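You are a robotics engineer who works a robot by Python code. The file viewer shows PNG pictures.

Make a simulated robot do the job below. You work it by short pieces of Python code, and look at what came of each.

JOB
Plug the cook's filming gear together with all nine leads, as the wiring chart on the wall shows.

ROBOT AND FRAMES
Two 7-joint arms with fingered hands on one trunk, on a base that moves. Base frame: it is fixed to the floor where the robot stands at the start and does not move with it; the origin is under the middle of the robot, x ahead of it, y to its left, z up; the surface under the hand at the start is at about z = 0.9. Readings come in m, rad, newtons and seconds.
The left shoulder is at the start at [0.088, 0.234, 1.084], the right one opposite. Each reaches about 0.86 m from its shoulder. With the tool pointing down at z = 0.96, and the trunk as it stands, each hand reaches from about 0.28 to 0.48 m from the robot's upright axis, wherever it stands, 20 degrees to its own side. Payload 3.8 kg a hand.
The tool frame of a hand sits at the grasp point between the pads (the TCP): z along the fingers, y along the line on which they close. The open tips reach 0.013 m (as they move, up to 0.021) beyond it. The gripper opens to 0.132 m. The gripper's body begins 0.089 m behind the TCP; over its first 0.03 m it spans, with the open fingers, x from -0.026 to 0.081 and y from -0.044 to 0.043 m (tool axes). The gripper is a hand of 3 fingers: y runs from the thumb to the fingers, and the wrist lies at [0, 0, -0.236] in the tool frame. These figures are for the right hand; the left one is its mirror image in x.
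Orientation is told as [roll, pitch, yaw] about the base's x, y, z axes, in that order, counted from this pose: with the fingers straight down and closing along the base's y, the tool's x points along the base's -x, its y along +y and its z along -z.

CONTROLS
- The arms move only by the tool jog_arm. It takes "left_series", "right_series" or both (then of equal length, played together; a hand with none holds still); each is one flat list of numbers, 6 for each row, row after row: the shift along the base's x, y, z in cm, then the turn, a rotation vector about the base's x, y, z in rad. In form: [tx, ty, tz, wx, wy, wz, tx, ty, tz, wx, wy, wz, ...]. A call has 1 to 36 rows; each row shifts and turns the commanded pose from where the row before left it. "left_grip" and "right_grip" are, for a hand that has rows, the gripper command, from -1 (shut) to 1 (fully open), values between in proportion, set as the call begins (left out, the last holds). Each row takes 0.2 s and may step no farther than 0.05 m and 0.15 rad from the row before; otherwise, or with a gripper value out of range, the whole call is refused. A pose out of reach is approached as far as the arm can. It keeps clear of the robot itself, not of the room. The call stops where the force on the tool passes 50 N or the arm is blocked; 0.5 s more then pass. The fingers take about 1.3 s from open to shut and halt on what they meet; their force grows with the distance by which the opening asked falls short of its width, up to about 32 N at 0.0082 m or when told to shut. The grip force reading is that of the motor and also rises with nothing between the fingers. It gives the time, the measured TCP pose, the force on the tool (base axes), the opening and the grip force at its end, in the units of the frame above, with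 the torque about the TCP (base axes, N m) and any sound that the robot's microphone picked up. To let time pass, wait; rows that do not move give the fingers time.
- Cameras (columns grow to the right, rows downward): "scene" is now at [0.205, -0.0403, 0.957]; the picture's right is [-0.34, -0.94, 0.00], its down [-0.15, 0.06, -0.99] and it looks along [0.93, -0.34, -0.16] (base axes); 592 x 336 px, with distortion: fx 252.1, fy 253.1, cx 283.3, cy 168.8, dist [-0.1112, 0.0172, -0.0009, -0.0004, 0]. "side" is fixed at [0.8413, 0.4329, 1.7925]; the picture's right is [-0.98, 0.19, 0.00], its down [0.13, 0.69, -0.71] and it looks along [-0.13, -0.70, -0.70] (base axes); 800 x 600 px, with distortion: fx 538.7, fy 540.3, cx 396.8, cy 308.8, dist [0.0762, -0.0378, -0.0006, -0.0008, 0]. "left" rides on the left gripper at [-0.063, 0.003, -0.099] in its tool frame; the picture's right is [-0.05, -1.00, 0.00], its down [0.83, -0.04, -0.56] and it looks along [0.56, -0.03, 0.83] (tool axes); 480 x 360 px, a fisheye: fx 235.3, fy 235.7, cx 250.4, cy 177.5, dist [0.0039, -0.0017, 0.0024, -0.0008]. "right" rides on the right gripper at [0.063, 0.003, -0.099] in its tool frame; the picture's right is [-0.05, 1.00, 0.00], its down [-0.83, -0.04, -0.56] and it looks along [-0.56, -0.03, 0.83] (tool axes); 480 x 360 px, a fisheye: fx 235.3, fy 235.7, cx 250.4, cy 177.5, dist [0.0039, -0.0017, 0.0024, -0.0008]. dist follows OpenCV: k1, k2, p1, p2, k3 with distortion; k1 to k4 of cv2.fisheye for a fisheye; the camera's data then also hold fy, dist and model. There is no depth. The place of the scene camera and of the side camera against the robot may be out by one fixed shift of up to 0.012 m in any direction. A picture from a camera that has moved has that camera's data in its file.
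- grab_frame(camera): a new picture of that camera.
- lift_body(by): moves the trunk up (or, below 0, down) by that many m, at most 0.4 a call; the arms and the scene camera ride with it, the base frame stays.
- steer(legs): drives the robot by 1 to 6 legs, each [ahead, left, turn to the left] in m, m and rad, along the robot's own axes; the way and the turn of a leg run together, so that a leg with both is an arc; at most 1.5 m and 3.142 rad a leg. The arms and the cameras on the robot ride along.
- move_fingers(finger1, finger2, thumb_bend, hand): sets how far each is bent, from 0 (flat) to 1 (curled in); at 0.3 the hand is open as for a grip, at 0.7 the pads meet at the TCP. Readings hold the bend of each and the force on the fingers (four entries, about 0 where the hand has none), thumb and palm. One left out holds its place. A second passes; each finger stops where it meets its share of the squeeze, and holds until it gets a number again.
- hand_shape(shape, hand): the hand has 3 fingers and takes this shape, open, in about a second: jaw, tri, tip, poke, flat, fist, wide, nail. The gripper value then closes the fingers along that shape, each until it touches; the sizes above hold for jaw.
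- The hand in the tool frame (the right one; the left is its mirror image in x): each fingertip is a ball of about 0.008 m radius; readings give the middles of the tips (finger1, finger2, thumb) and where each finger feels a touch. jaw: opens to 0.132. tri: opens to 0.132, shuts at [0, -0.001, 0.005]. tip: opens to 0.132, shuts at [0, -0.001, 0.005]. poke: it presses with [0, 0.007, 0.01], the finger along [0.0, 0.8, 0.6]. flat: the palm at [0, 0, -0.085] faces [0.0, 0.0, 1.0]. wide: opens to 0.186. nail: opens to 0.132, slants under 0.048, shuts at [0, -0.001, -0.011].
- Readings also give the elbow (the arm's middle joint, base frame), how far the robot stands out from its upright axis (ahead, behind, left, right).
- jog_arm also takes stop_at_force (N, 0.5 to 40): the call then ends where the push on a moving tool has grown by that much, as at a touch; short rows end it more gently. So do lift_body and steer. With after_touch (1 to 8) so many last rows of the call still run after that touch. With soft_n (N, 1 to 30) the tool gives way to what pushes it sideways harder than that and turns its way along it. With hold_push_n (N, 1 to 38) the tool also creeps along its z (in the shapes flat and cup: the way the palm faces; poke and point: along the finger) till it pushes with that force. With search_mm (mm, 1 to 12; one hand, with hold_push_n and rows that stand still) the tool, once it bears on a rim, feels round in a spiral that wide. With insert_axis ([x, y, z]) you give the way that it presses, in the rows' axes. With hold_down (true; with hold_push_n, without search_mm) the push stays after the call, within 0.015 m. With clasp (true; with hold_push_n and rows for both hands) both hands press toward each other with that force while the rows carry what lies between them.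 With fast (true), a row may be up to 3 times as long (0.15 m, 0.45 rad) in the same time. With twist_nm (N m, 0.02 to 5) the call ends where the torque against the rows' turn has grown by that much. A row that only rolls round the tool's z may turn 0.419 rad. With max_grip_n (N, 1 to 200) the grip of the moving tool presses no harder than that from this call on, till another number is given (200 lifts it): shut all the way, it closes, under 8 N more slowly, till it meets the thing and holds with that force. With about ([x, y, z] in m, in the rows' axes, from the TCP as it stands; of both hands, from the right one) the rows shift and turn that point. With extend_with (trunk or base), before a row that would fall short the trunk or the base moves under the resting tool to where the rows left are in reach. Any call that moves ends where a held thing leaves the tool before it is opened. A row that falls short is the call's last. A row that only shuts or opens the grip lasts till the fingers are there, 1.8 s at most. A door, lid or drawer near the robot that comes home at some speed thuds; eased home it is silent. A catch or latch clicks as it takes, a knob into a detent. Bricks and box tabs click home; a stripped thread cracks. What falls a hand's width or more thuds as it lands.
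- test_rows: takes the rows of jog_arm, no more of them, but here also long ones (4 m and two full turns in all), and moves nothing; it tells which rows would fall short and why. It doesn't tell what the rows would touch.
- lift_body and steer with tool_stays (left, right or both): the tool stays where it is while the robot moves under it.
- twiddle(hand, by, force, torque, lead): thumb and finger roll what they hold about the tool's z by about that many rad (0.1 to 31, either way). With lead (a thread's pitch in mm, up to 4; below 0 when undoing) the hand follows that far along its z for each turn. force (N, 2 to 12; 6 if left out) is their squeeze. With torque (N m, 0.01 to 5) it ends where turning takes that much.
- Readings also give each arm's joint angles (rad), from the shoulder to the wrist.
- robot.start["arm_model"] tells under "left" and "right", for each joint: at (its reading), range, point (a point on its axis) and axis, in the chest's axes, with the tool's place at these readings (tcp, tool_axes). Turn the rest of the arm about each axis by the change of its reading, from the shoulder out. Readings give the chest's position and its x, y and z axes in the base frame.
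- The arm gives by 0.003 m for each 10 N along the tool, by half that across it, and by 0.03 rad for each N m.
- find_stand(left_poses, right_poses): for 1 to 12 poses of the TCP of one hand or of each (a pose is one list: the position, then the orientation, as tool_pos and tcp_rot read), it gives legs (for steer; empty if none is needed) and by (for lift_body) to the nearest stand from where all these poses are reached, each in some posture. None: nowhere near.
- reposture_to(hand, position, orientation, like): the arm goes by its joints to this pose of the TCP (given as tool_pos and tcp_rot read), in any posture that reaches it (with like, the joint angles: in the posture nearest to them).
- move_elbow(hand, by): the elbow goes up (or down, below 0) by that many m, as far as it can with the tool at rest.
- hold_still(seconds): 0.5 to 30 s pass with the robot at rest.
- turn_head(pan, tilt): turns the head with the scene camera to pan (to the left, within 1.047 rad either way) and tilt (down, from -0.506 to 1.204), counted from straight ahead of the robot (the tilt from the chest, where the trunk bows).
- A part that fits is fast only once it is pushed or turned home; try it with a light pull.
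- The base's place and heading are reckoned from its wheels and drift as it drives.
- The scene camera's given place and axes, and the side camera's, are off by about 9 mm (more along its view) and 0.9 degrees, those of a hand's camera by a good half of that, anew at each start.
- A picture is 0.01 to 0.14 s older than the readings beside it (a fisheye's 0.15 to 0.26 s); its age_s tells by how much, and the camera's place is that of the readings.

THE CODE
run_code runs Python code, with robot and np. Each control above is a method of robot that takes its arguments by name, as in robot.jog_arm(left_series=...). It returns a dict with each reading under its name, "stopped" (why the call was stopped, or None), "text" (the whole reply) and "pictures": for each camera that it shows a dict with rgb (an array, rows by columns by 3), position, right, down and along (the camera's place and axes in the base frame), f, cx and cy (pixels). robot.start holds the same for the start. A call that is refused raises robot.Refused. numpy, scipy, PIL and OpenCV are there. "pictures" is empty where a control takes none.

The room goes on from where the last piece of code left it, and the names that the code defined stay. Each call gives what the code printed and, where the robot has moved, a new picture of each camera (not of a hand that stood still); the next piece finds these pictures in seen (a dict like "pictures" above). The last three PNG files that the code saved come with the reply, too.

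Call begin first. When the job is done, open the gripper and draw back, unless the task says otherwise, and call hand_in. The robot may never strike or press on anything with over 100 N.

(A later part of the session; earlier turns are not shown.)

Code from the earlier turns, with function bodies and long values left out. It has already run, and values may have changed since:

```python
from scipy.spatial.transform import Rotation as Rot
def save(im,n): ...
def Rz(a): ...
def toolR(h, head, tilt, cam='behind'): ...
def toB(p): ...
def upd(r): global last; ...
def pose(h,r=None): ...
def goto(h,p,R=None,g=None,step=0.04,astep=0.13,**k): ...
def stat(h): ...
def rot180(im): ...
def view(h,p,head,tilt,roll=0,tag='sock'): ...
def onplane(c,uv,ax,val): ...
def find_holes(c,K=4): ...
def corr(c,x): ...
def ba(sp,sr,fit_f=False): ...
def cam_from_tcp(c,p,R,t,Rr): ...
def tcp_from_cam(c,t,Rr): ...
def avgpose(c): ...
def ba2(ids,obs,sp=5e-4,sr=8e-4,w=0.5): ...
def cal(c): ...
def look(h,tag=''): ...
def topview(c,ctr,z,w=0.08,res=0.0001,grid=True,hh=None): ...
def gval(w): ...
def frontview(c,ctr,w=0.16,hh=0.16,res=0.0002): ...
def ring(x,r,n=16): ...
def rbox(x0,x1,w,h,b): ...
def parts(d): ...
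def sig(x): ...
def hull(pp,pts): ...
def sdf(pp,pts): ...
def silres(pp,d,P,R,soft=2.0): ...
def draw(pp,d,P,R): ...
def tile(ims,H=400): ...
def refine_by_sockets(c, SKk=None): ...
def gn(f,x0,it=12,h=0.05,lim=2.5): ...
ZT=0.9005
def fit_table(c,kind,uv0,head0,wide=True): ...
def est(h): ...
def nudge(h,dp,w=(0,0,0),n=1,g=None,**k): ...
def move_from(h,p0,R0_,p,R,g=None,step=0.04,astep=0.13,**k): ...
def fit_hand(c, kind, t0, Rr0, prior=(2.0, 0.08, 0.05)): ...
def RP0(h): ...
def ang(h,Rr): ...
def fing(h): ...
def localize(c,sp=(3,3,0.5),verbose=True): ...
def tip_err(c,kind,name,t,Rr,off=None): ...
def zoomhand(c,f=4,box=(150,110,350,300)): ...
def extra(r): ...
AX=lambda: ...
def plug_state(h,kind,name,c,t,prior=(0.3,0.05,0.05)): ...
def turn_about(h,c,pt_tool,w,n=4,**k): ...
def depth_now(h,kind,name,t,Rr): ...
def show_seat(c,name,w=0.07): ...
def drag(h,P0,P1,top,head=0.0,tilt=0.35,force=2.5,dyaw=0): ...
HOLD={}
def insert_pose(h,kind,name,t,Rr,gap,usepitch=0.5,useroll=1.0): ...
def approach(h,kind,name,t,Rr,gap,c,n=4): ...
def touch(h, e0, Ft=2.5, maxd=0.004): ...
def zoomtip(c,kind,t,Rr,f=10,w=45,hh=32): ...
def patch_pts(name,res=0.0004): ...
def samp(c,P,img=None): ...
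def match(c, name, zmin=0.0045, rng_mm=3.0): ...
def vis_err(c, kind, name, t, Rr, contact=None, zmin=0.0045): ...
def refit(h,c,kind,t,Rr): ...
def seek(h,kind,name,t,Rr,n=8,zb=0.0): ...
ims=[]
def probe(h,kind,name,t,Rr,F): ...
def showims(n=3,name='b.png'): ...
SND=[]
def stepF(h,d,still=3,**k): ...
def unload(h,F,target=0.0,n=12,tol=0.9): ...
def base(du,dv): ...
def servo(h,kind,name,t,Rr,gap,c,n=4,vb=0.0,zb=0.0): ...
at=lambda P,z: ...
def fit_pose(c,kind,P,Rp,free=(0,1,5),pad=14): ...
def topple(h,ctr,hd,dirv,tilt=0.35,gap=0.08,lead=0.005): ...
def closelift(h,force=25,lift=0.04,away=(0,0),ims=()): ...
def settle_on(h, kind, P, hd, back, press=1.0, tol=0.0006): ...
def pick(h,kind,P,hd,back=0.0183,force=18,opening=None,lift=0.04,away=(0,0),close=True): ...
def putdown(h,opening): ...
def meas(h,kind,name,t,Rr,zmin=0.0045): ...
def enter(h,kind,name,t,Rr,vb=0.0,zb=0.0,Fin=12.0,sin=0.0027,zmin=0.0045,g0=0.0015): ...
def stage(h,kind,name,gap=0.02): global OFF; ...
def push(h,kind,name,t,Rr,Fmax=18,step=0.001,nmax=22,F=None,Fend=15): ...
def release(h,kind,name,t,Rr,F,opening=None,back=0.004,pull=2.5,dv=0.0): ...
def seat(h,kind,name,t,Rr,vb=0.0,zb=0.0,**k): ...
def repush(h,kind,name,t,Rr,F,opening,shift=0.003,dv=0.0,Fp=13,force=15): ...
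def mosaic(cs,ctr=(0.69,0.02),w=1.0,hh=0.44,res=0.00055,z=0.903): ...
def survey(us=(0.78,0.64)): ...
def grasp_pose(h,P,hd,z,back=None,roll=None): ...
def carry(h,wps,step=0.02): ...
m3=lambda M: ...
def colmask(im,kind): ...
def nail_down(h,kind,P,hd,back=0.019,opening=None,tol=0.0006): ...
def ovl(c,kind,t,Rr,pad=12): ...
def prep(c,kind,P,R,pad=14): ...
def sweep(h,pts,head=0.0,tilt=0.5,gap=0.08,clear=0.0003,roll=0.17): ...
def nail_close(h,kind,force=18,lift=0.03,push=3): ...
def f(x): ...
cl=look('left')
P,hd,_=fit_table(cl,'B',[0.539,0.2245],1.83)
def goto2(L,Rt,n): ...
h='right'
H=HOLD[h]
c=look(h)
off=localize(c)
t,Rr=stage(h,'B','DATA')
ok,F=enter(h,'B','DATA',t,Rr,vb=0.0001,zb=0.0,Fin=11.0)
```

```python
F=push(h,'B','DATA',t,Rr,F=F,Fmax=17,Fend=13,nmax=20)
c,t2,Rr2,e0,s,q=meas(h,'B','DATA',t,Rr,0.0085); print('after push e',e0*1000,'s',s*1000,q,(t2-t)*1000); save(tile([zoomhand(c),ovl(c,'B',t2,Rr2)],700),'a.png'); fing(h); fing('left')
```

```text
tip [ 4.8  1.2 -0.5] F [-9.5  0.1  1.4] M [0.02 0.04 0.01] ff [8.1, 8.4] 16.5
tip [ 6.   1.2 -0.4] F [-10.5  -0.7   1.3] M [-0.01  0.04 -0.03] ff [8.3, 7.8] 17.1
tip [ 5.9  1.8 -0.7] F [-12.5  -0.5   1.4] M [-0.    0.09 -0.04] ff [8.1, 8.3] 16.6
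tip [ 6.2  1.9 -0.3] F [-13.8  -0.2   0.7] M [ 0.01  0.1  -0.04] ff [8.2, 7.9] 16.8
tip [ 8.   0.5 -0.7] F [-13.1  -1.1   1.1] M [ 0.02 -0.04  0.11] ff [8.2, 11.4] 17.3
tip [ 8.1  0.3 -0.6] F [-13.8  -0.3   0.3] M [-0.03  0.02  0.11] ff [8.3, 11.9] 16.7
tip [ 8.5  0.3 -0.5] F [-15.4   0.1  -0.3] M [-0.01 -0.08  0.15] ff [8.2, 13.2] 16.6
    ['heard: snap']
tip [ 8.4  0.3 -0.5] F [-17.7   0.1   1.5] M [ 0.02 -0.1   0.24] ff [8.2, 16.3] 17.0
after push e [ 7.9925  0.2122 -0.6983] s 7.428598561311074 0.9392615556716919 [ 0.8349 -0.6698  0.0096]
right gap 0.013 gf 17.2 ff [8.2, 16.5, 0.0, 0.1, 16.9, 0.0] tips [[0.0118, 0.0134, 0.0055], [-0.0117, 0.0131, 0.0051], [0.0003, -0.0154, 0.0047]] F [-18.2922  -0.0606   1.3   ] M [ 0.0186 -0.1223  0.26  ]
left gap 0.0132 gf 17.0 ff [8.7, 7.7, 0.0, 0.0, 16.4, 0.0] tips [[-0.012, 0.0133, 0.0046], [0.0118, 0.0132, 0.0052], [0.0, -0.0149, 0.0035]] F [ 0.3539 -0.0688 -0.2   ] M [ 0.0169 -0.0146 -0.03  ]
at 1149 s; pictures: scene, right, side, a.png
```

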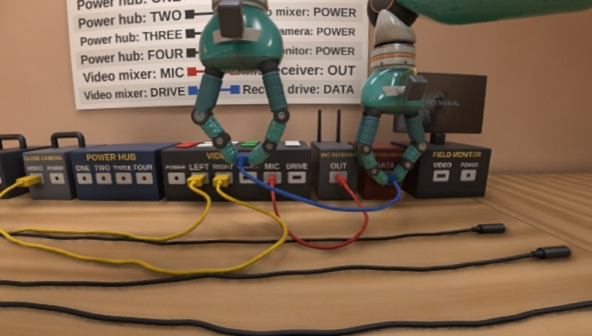

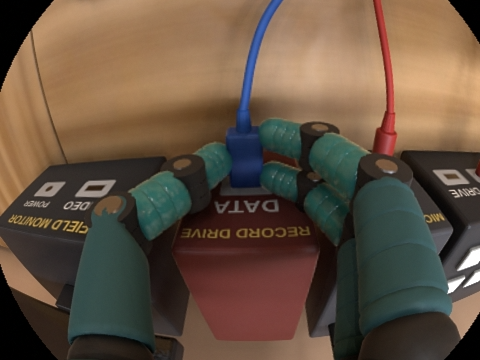

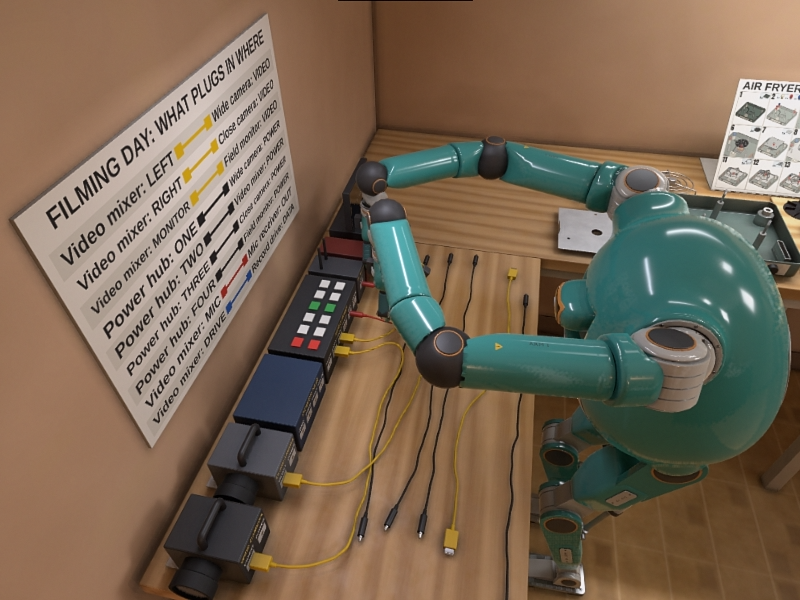

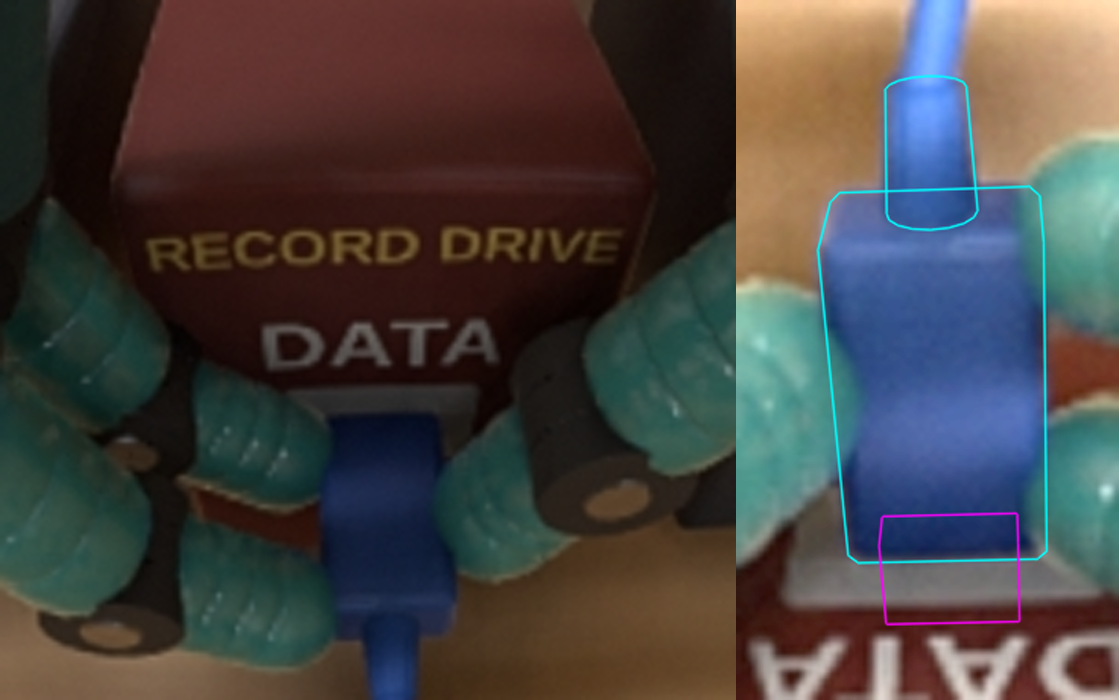

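```python
t2,Rr2,F=repush(h,'B','DATA',t2,Rr2,F,opening=0.022)
im=release(h,'B','DATA',t2,Rr2,F,opening=0.024); save(im,'a.png'); fing('left')
```

```text
unloaded F [-0.9  0.8 -0.4]
open F [0.0964 0.0283 0.29  ]
right gap 0.0216 gf 0.0 ff [0.1, 0.1, 0.0, 0.0, 0.1, 0.0] tips [[0.0115, 0.0188, 0.0047], [-0.0123, 0.0196, 0.0049], [0.0003, -0.0202, 0.0036]] F [0.6844 0.1778 0.2   ] M [-0.0131  0.0054 -0.01  ]
inhand [-20.7125   0.8209   8.3382]
tip [ 8.2  1.9 -1.2] F [-2.4  0.5 -0.2] M [-0.    0.03  0.03] ff [6.6, 6.6] 12.5
tip [7.6 1.9 0.1] F [-7.   0.1  0.7] M [-0.    0.06  0.02] ff [7.3, 6.3] 13.3
tip [7.6 1.9 0.2] F [-7.5  0.5  0.1] M [0.02 0.05 0.01] ff [7.4, 6.6] 13.0
tip [8.1 1.7 0.4] F [-9.7  0.9  0.5] M [0.03 0.08 0.03] ff [7.5, 6.7] 12.9
tip [10.6  2.   0.1] F [-10.8   0.7   0.6] M [0.   0.07 0.03] ff [7.6, 7.3] 13.0
tip [10.6  2.   0.1] F [-10.8   0.2   0.8] M [-0.    0.03  0.02] ff [7.5, 7.3] 12.9
tip [10.8  1.8  0.3] F [-12.3   0.8   0.4] M [-0.    0.01  0.03] ff [7.6, 7.5] 12.9
tip [11.2  1.8  0.4] F [-16.9   1.1  -0.2] M [0.02 0.04 0.09] ff [7.9, 8.4] 12.8
after repush s 8.9
unloaded F [3.1 1.3 0.1]
pulled: s 8.8
unloaded F [0.7 0.8 0.1]
right gap 0.0223 gf 0.1 ff [0.0, 0.0, 0.0, 0.0, 0.0, 0.0] tips [[0.0124, 0.0196, 0.0046], [-0.012, 0.0197, 0.0061], [0.0, -0.0206, 0.004]] F [-0.1929  0.4613 -0.3   ] M [0.0107 0.0262 0.04  ]
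released: e [ 8.8  0.3 -0.1] s 8.7 q 0.96
left gap 0.0132 gf 16.7 ff [7.9, 8.2, 0.0, 0.0, 16.0, 0.0] tips [[-0.012, 0.0133, 0.0046], [0.0118, 0.0132, 0.0052], [0.0, -0.0149, 0.0035]] F [-0.062   0.4076 -0.7   ] M [0.0107 0.0262 0.    ]
at 1177 s; pictures: scene, right, side, a.png
```

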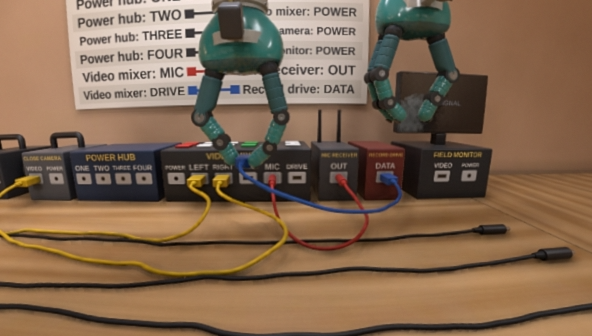

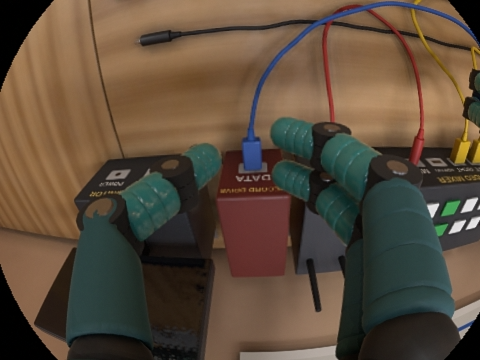

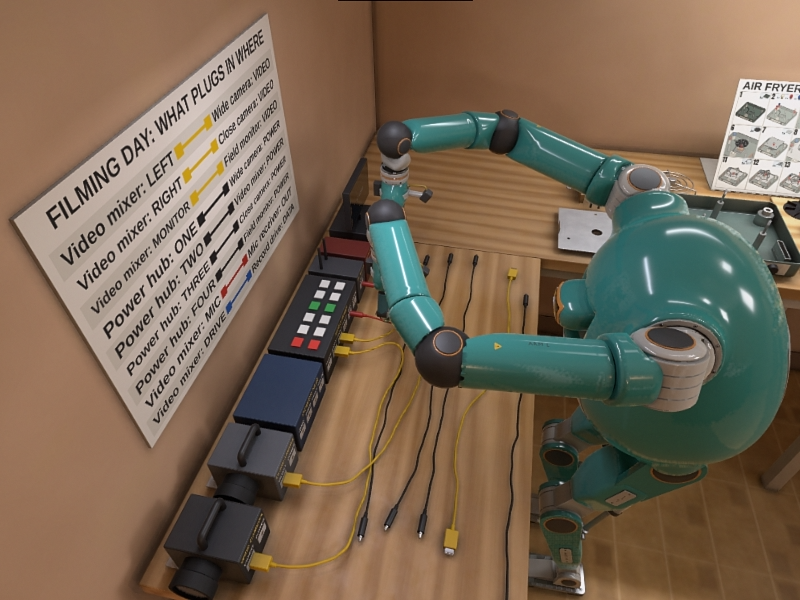

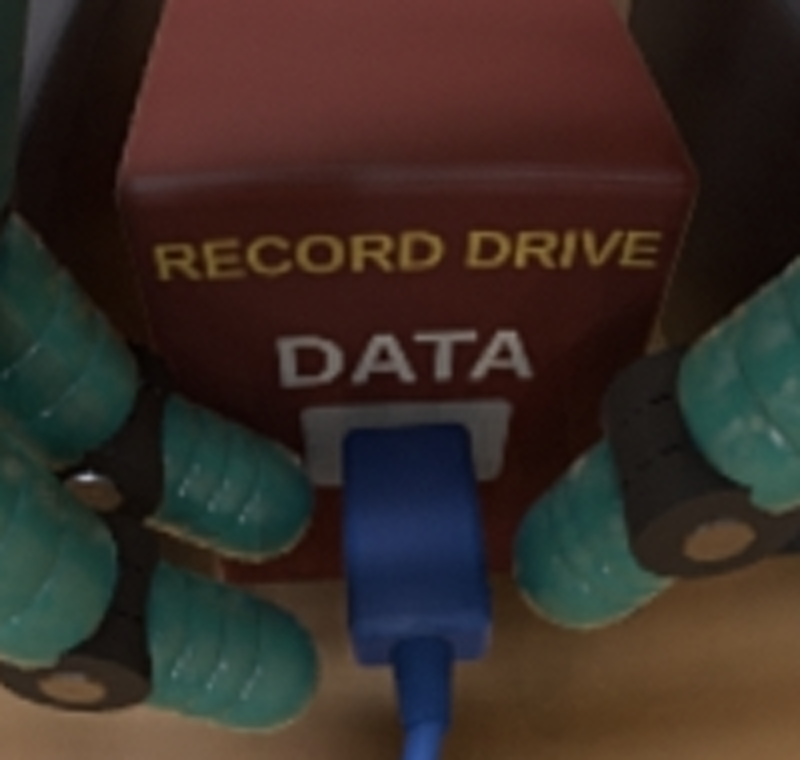

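```python
goto('right',[0.70,-0.36,1.05])
h='left'; H=HOLD[h]
goto(h,[0.82,-0.125,0.975],step=0.02)
c=look(h); t,Rr,_=fit_hand(c,'B',H['t'],H['Rr'],prior=(0.2,0.03,0.05)); print(t*1000,ang(h,Rr)); H['t']=t; H['Rr']=Rr
t,Rr=stage(h,'B','MD')
ims.clear(); SND.clear(); ok,F=enter(h,'B','MD',t,Rr,vb=-0.0001,zb=0.0,Fin=11.0); print(ok); ims[:]=ims[-8:]; showims(4)
```

```text
[18.6503 -0.5608  8.0743] [ 0.0056 -0.0165 -0.0095]
seen ['MP', 'MD'] off [-1.1732  0.9075 -0.9194] rot [-0.5807  0.1957  0.7433] res 0.054291987539926374
inhand [18.6657 -0.667   8.074 ] [ 0.0056 -0.0166 -0.0071]
servo err [-19.97   1.77   0.21] q 0.98
servo err [-6.82 -0.51 -1.54] q 0.96
free F [ 0.1  0.1 -0.1] e [-6.9 -0.2 -1.5] s -8.5 q 0.96 slip [-0.  -0.2] yaw 0.00
free F [0.  0.1 0.4] e [-1.4  1.2 -1.2] s -2.6 q 0.94 slip [-0.2 -0.8] yaw 0.00
free F [ 0.2  0.3 -0.1] e [-2.   0.4  0.3] s -1.7 q 0.94 slip [-0.2 -0.8] yaw 0.01
free F [-0.4 -0.1 -0.2] e [-0.5 -0.6  0.6] s 0.1 q 0.94 slip [-0.3 -0.8] yaw 0.01
free F [ 0.1  0.3 -0.1] e [-1.  -0.5  0.2] s -0.8 q 0.94 slip [-0.2 -0.8] yaw 0.01
cont F [-0.1 -0.3 -0.1] e [-0.5  0.1  0.1] s -0.3 q 0.94 slip [-0.2 -0.7] yaw 0.01
cont F [-1.4  0.5 -0.1] e [ 0.5  0.3 -0.1] s 0.4 q 0.94 slip [-0.2 -0.8] yaw 0.01
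cont F [-1.7  0.8 -0.6] e [0.8 0.3 0.1] s 1.0 q 0.93 slip [-0.4 -0.8] yaw 0.01
cont F [-2.8 -0.2  0.1] e [1.1 0.1 0.8] s 1.8 q 0.93 slip [-0.5 -0.8] yaw 0.01
cont F [-3.9  1.1  0. ] e [ 1.6 -0.1  0.7] s 2.3 q 0.93 slip [-0.6 -0.7] yaw 0.01
cont F [-4.9  1.1  0.1] e [ 1.9 -0.1  0.6] s 2.4 q 0.93 slip [-0.6 -0.7] yaw 0.01
cont F [-5.4  1.3  0.4] e [ 1.9 -0.1  0.6] s 2.5 q 0.93 slip [-0.6 -0.7] yaw 0.01
cont F [-7.4  1.3  0.5] e [ 2.4 -0.1  0.4] s 2.7 q 0.93 slip [-0.8 -0.7] yaw 0.01
True
at 1198 s; pictures: scene, right, left, side, b.png
```

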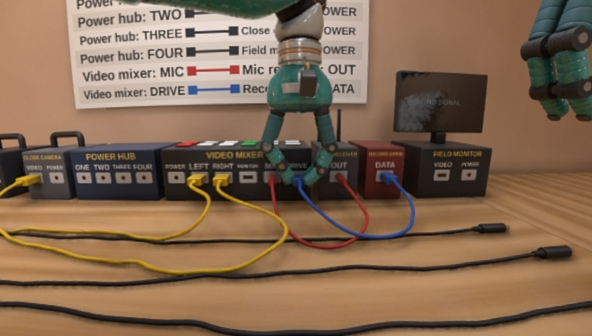

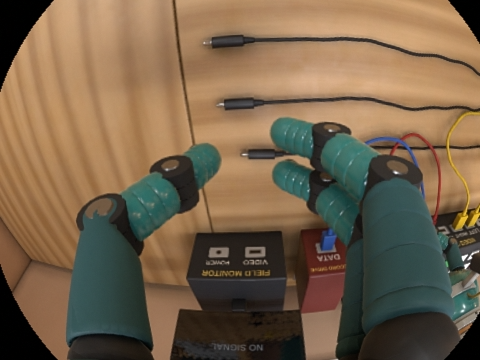

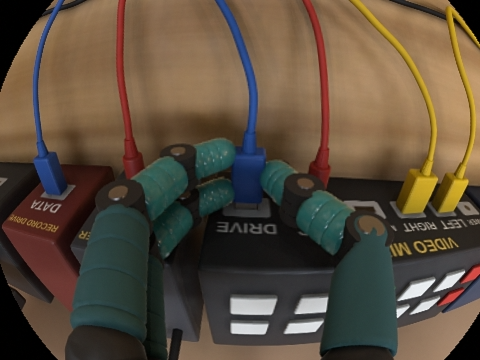

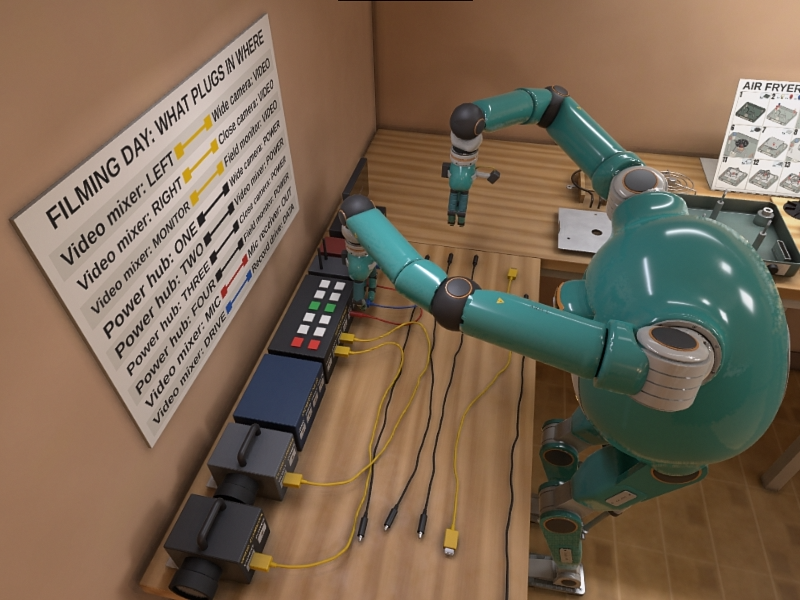

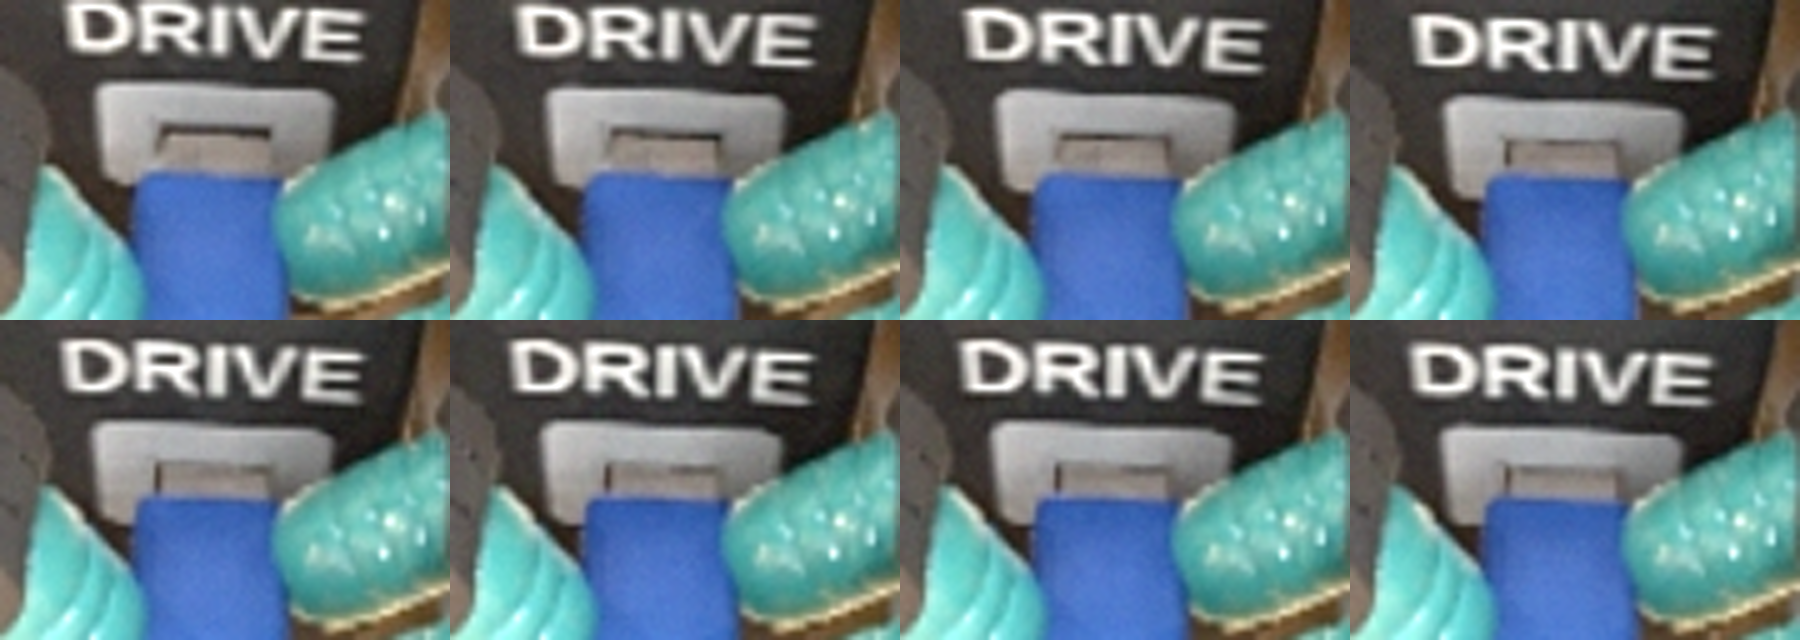

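```python
F=push(h,'B','MD',t,Rr,F=F,Fmax=16.5,Fend=13,nmax=20)
c,t2,Rr2,e0,s,q=meas(h,'B','MD',t,Rr,0.0085); print('after push e',e0*1000,'s',s*1000,q,(t2-t)*1000); fing(h)
if s>0.005:
    t2,Rr2,F=repush(h,'B','MD',t2,Rr2,F,opening=0.021,Fp=14.5)
c=look(h); save(tile([zoomhand(c),ovl(c,'B',t2,Rr2)],700),'a.png')
```

```text
tip [ 4.7 -0.2  0.9] F [-8.  -0.   1.1] M [0.   0.07 0.04] ff [7.8, 7.7] 15.7
tip [ 5.3 -0.5  1. ] F [-9.2  1.2  0.5] M [-0.03  0.02  0.05] ff [7.9, 6.9] 16.2
tip [ 5.5  0.1 -0.5] F [-10.7   2.    0.9] M [0.05 0.05 0.05] ff [7.9, 6.4] 16.6
tip [ 5.6  0.  -0.8] F [-11.    2.6   1.2] M [-0.01  0.04  0.04] ff [7.8, 6.1] 16.7
tip [ 5.5 -1.2  0.3] F [-12.    1.8   1. ] M [0.02 0.05 0.05] ff [8.0, 6.1] 16.1
tip [ 5.5 -1.2  0.3] F [-12.3   1.7   1.1] M [-0.01  0.04  0.05] ff [8.0, 6.2] 16.0
tip [ 8.8 -0.6  1.1] F [-12.6   2.2   1.6] M [ 0.01 -0.03 -0.05] ff [7.8, 9.6] 16.2
tip [ 9.2 -0.9  1.1] F [-16.1   3.7   0.4] M [ 0.01 -0.11 -0.15] ff [7.7, 13.6] 17.1
    ['heard: snap']
tip [ 8.5 -1.1 -0. ] F [-18.2   3.    1. ] M [-0.01 -0.16 -0.2 ] ff [7.7, 16.2] 17.4
after push e [ 7.8158 -0.1155 -0.1129] s 7.7158552012815385 0.949277937412262 [-1.1517 -0.9783 -0.003 ]
left gap 0.0122 gf 17.0 ff [7.7, 16.5, 0.0, 0.0, 17.7, 0.1] tips [[-0.0123, 0.0133, 0.0045], [0.012, 0.0122, 0.0049], [-0.0005, -0.0159, 0.0042]] F [-18.7567   2.3466   2.3   ] M [-0.0305 -0.1862 -0.28  ]
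unloaded F [0.4 0.6 0.1]
open F [-0.1486  0.393  -0.06  ]
left gap 0.0203 gf 0.0 ff [0.1, 0.0, 0.1, 0.0, 0.0, 0.1] tips [[-0.012, 0.018, 0.0063], [0.0112, 0.0178, 0.0049], [-0.0001, -0.019, 0.0038]] F [0.369  0.1543 0.2   ] M [ 0.0223 -0.0015  0.    ]
inhand [22.3178 -0.286   8.0248]
tip [ 7.9  0.7 -0.1] F [-5.3 -0.2  0.2] M [ 0.01  0.03 -0.06] ff [8.4, 6.6] 14.0
tip [ 7.9  0.6 -0. ] F [-5.9 -0.1  0.3] M [-0.    0.03 -0.01] ff [8.5, 6.5] 14.3
tip [ 7.6  0.1 -1.5] F [-8.3  0.1  0.7] M [-0.    0.05 -0.02] ff [8.5, 7.0] 15.0
tip [ 8.4 -1.6 -0.4] F [-9.5 -0.4  0.5] M [-0.01  0.07 -0.02] ff [9.4, 7.0] 14.9
tip [ 8.6 -1.7 -0.6] F [-12.5   0.    0.7] M [0.   0.07 0.  ] ff [10.4, 6.6] 15.6
tip [ 8.9 -1.9 -0.6] F [-15.2   0.9   0.7] M [0.01 0.06 0.02] ff [11.4, 6.6] 16.2
after repush s 8.2
at 1224 s; pictures: scene, side, a.png
```

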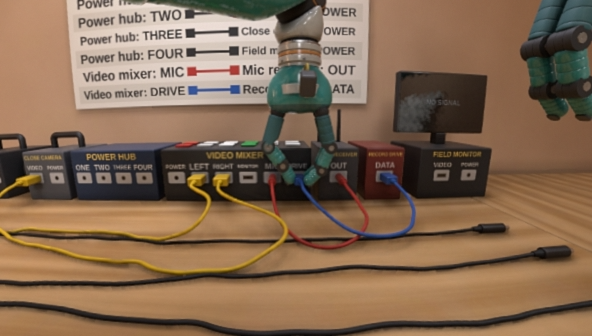

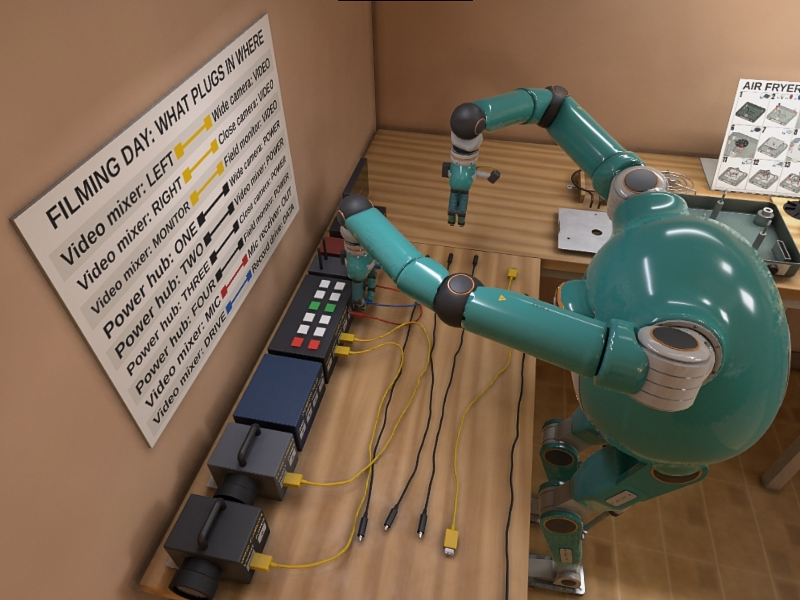

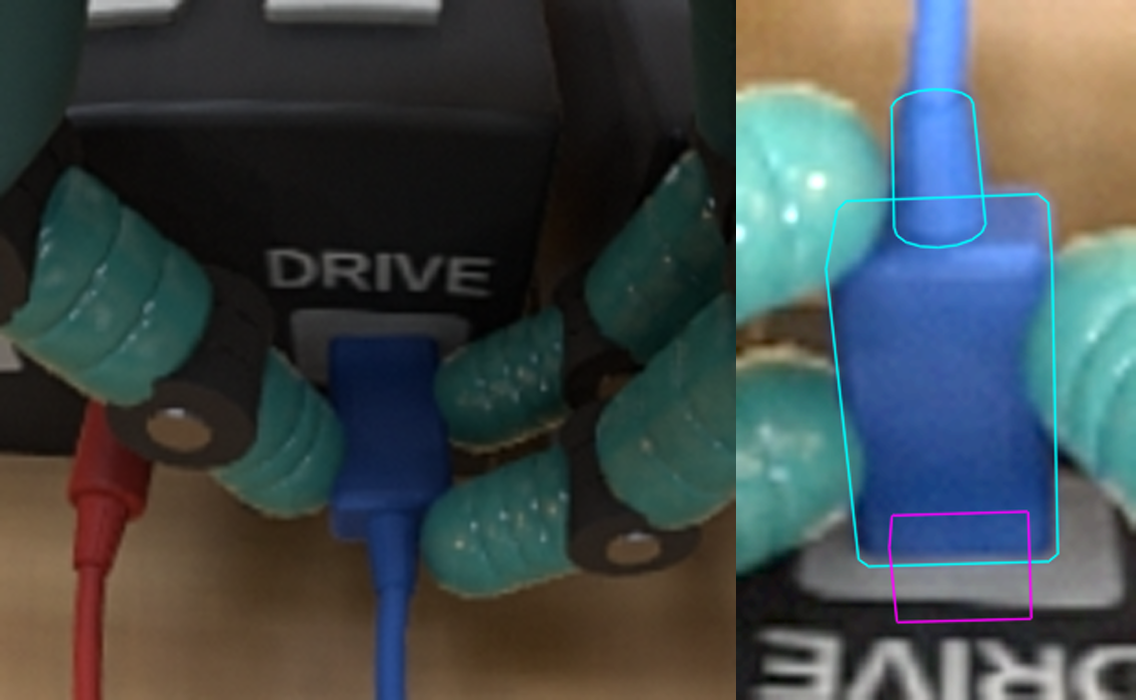

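```python
F=push(h,'B','MD',t2,Rr2,F=F,Fmax=18.5,Fend=30,nmax=5)
c,t3,Rr3,e0,s,q=meas(h,'B','MD',t2,Rr2,0.0085); print('s',s*1000,e0*1000,ang(h,Rr3))
im=release(h,'B','MD',t3,Rr3,F,opening=0.0215); save(im,'a.png')
```

```text
tip [ 9.2  1.  -0.4] F [-18.2   1.8   0.4] M [-0.02  0.12  0.01] ff [12.4, 5.8] 16.4
tip [ 9.3  0.9 -0.7] F [-19.6   2.6   1.8] M [ 0.    0.08 -0.04] ff [12.7, 5.8] 16.9
s 8.193331244291588 [ 8.3786  0.5086 -0.2035] [ 0.004  -0.017   0.0883]
unloaded F [ 2.  -0.5 -0.2]
pulled: s 8.4
unloaded F [ 0.9 -0.3  0.2]
left gap 0.0231 gf 0.1 ff [0.0, 0.1, 0.1, 0.1, 0.0, 0.0] tips [[-0.0113, 0.0191, 0.0047], [0.0116, 0.0195, 0.0047], [-0.0002, -0.0199, 0.0038]] F [ 0.3925 -0.1611  0.1   ] M [-0.0161 -0.0393 -0.01  ]
released: e [8.1 0.2 0.2] s 8.3 q 0.96
at 1238 s; pictures: scene, left, side, a.png
```

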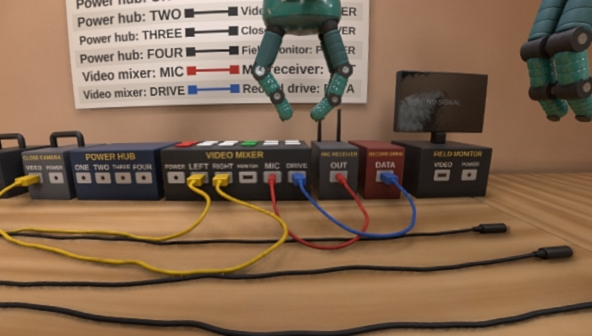

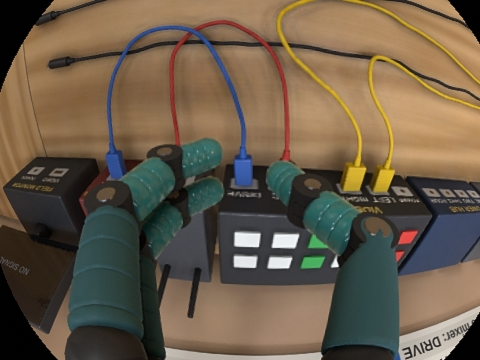

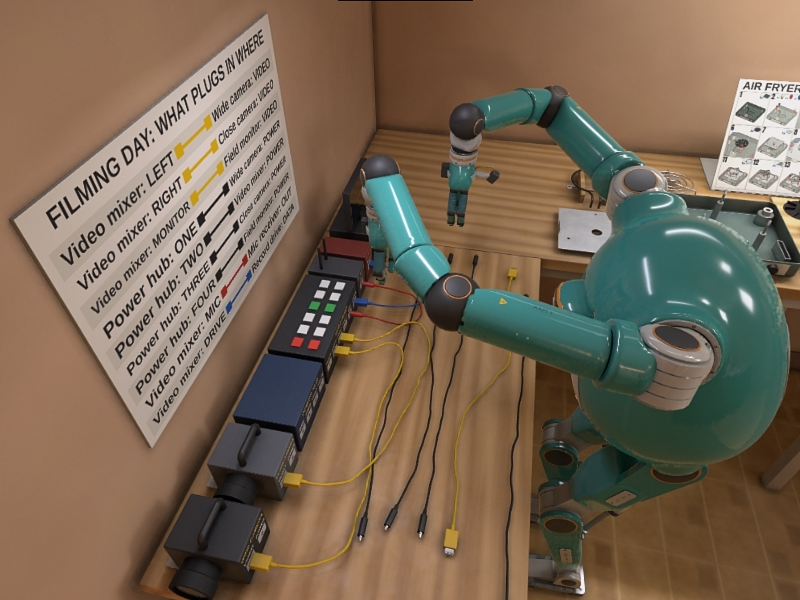

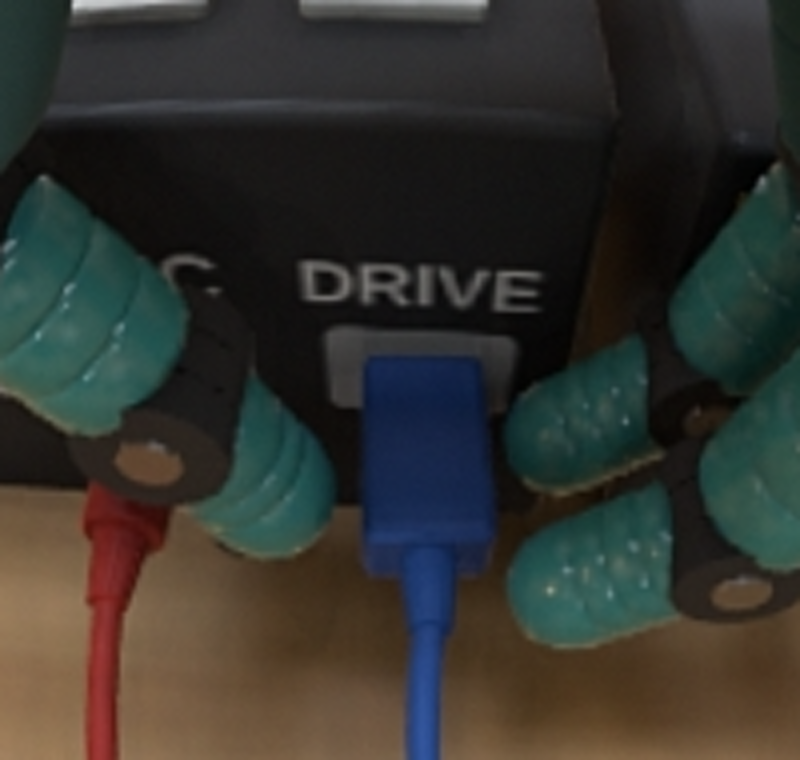

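```python
goto('left',[0.76,0.0,1.06])
cs=survey(us=(0.78,0.63))
save(mosaic(cs,ctr=(0.69,0.02),w=1.0,hh=0.46,res=0.00055),'a.png')
```

```text
at 1258 s; pictures: scene, right, left, side, a.png
```

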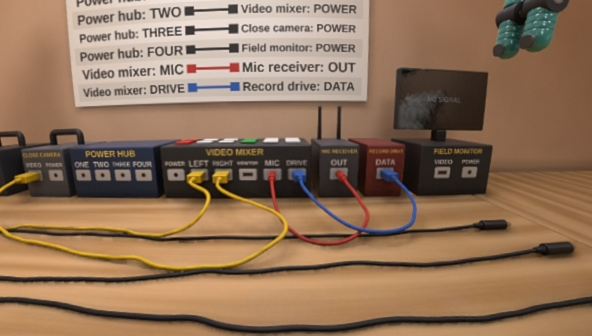

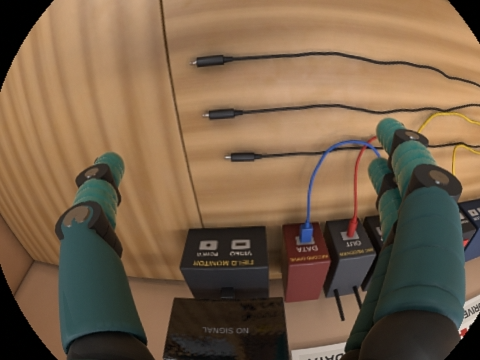

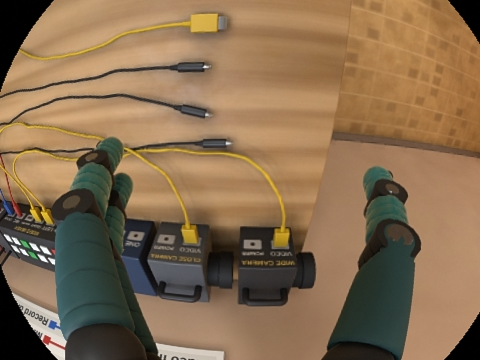

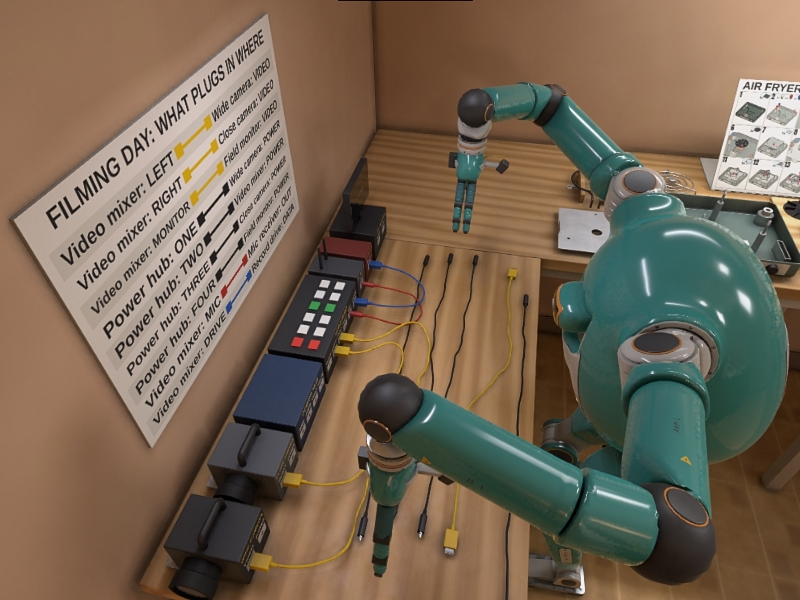

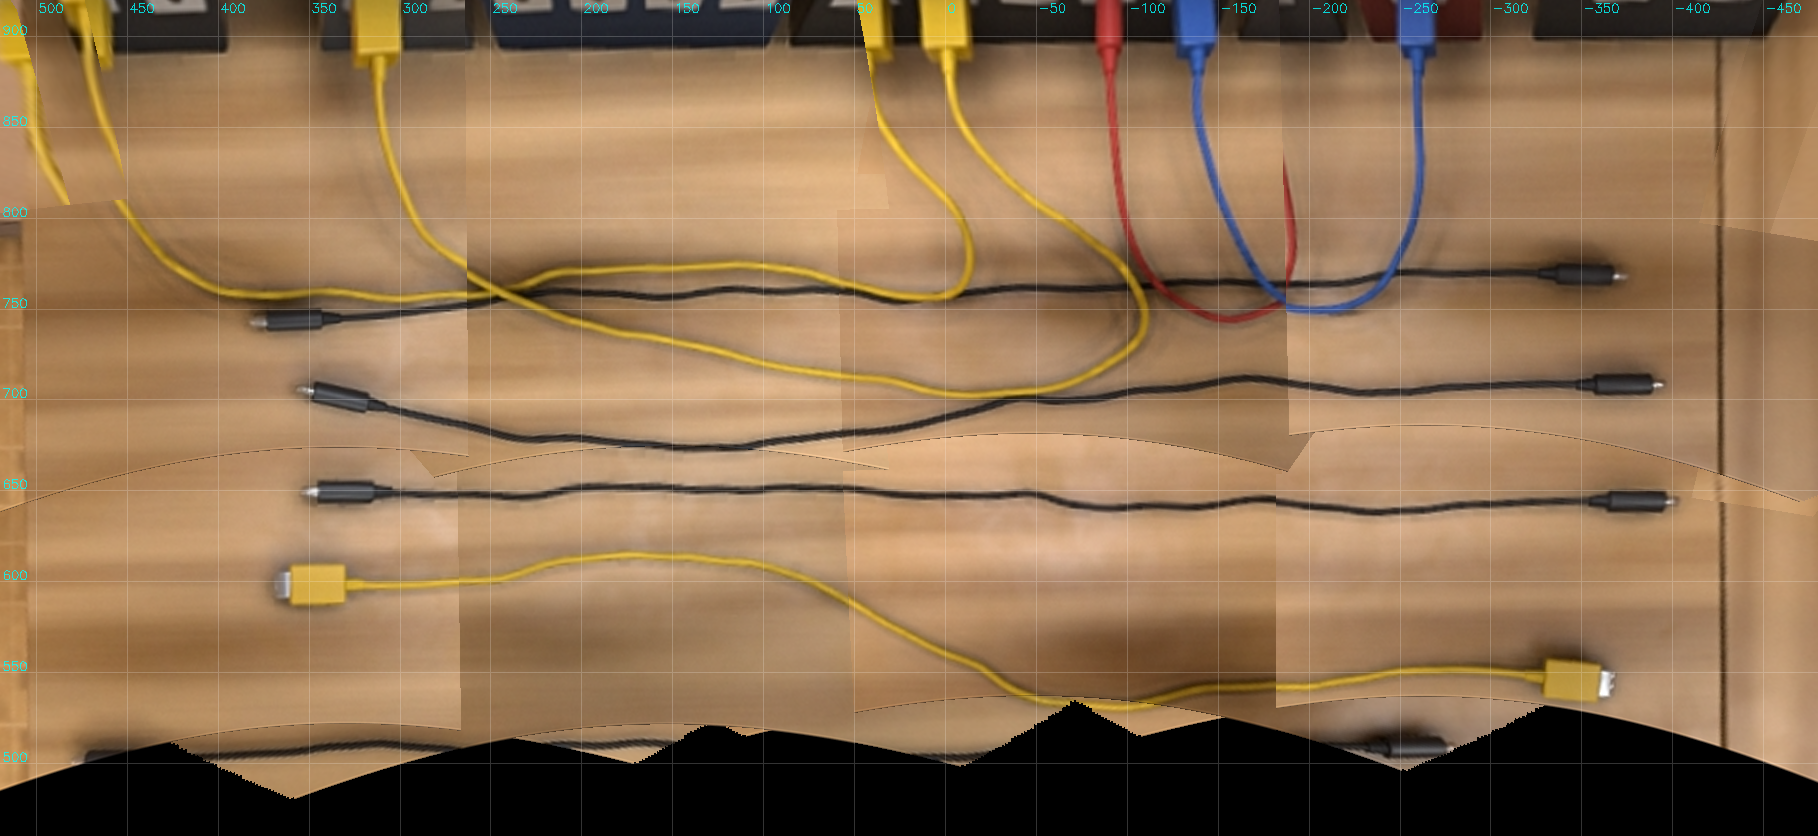

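```python
h='right'
goto(h,[0.768,-0.30,1.0],toolR(h,-1.57,0),g=gval(0.05)); goto(h,[0.768,-0.30,0.95],step=0.02); k1=look(h)
goto(h,[0.768,-0.42,0.96],step=0.03); k3=look(h)
goto(h,[0.768,-0.347,0.935],step=0.03); k2=look(h)
ims2=[]
for cc in (k1,k2,k3):
    P_,h_,im_=fit_table(cc,'K',[0.768,-0.366],-1.6); print(P_,h_); ims2.append(ovl(cc,'K',cc['R'].T@(P_-cc['tcp']),cc['R'].T@Rz(h_)))
pp=prep(k2,'K',P_,Rz(h_),14)
save(tile(ims2+[m3(pp['M']),m3(pp['W'])],600),'a.png'); save(topview(k3,[0.768,-0.36],ZT+0.0055,w=0.07),'b.png')
```

```text
[ 0.7671 -0.3645  0.906 ] -1.607719694765349
[ 0.7671 -0.3638  0.906 ] -1.610751906503528
[ 0.7688 -0.365   0.906 ] -1.587692466136772
at 1266 s; pictures: scene, right, side, a.png, b.png
```

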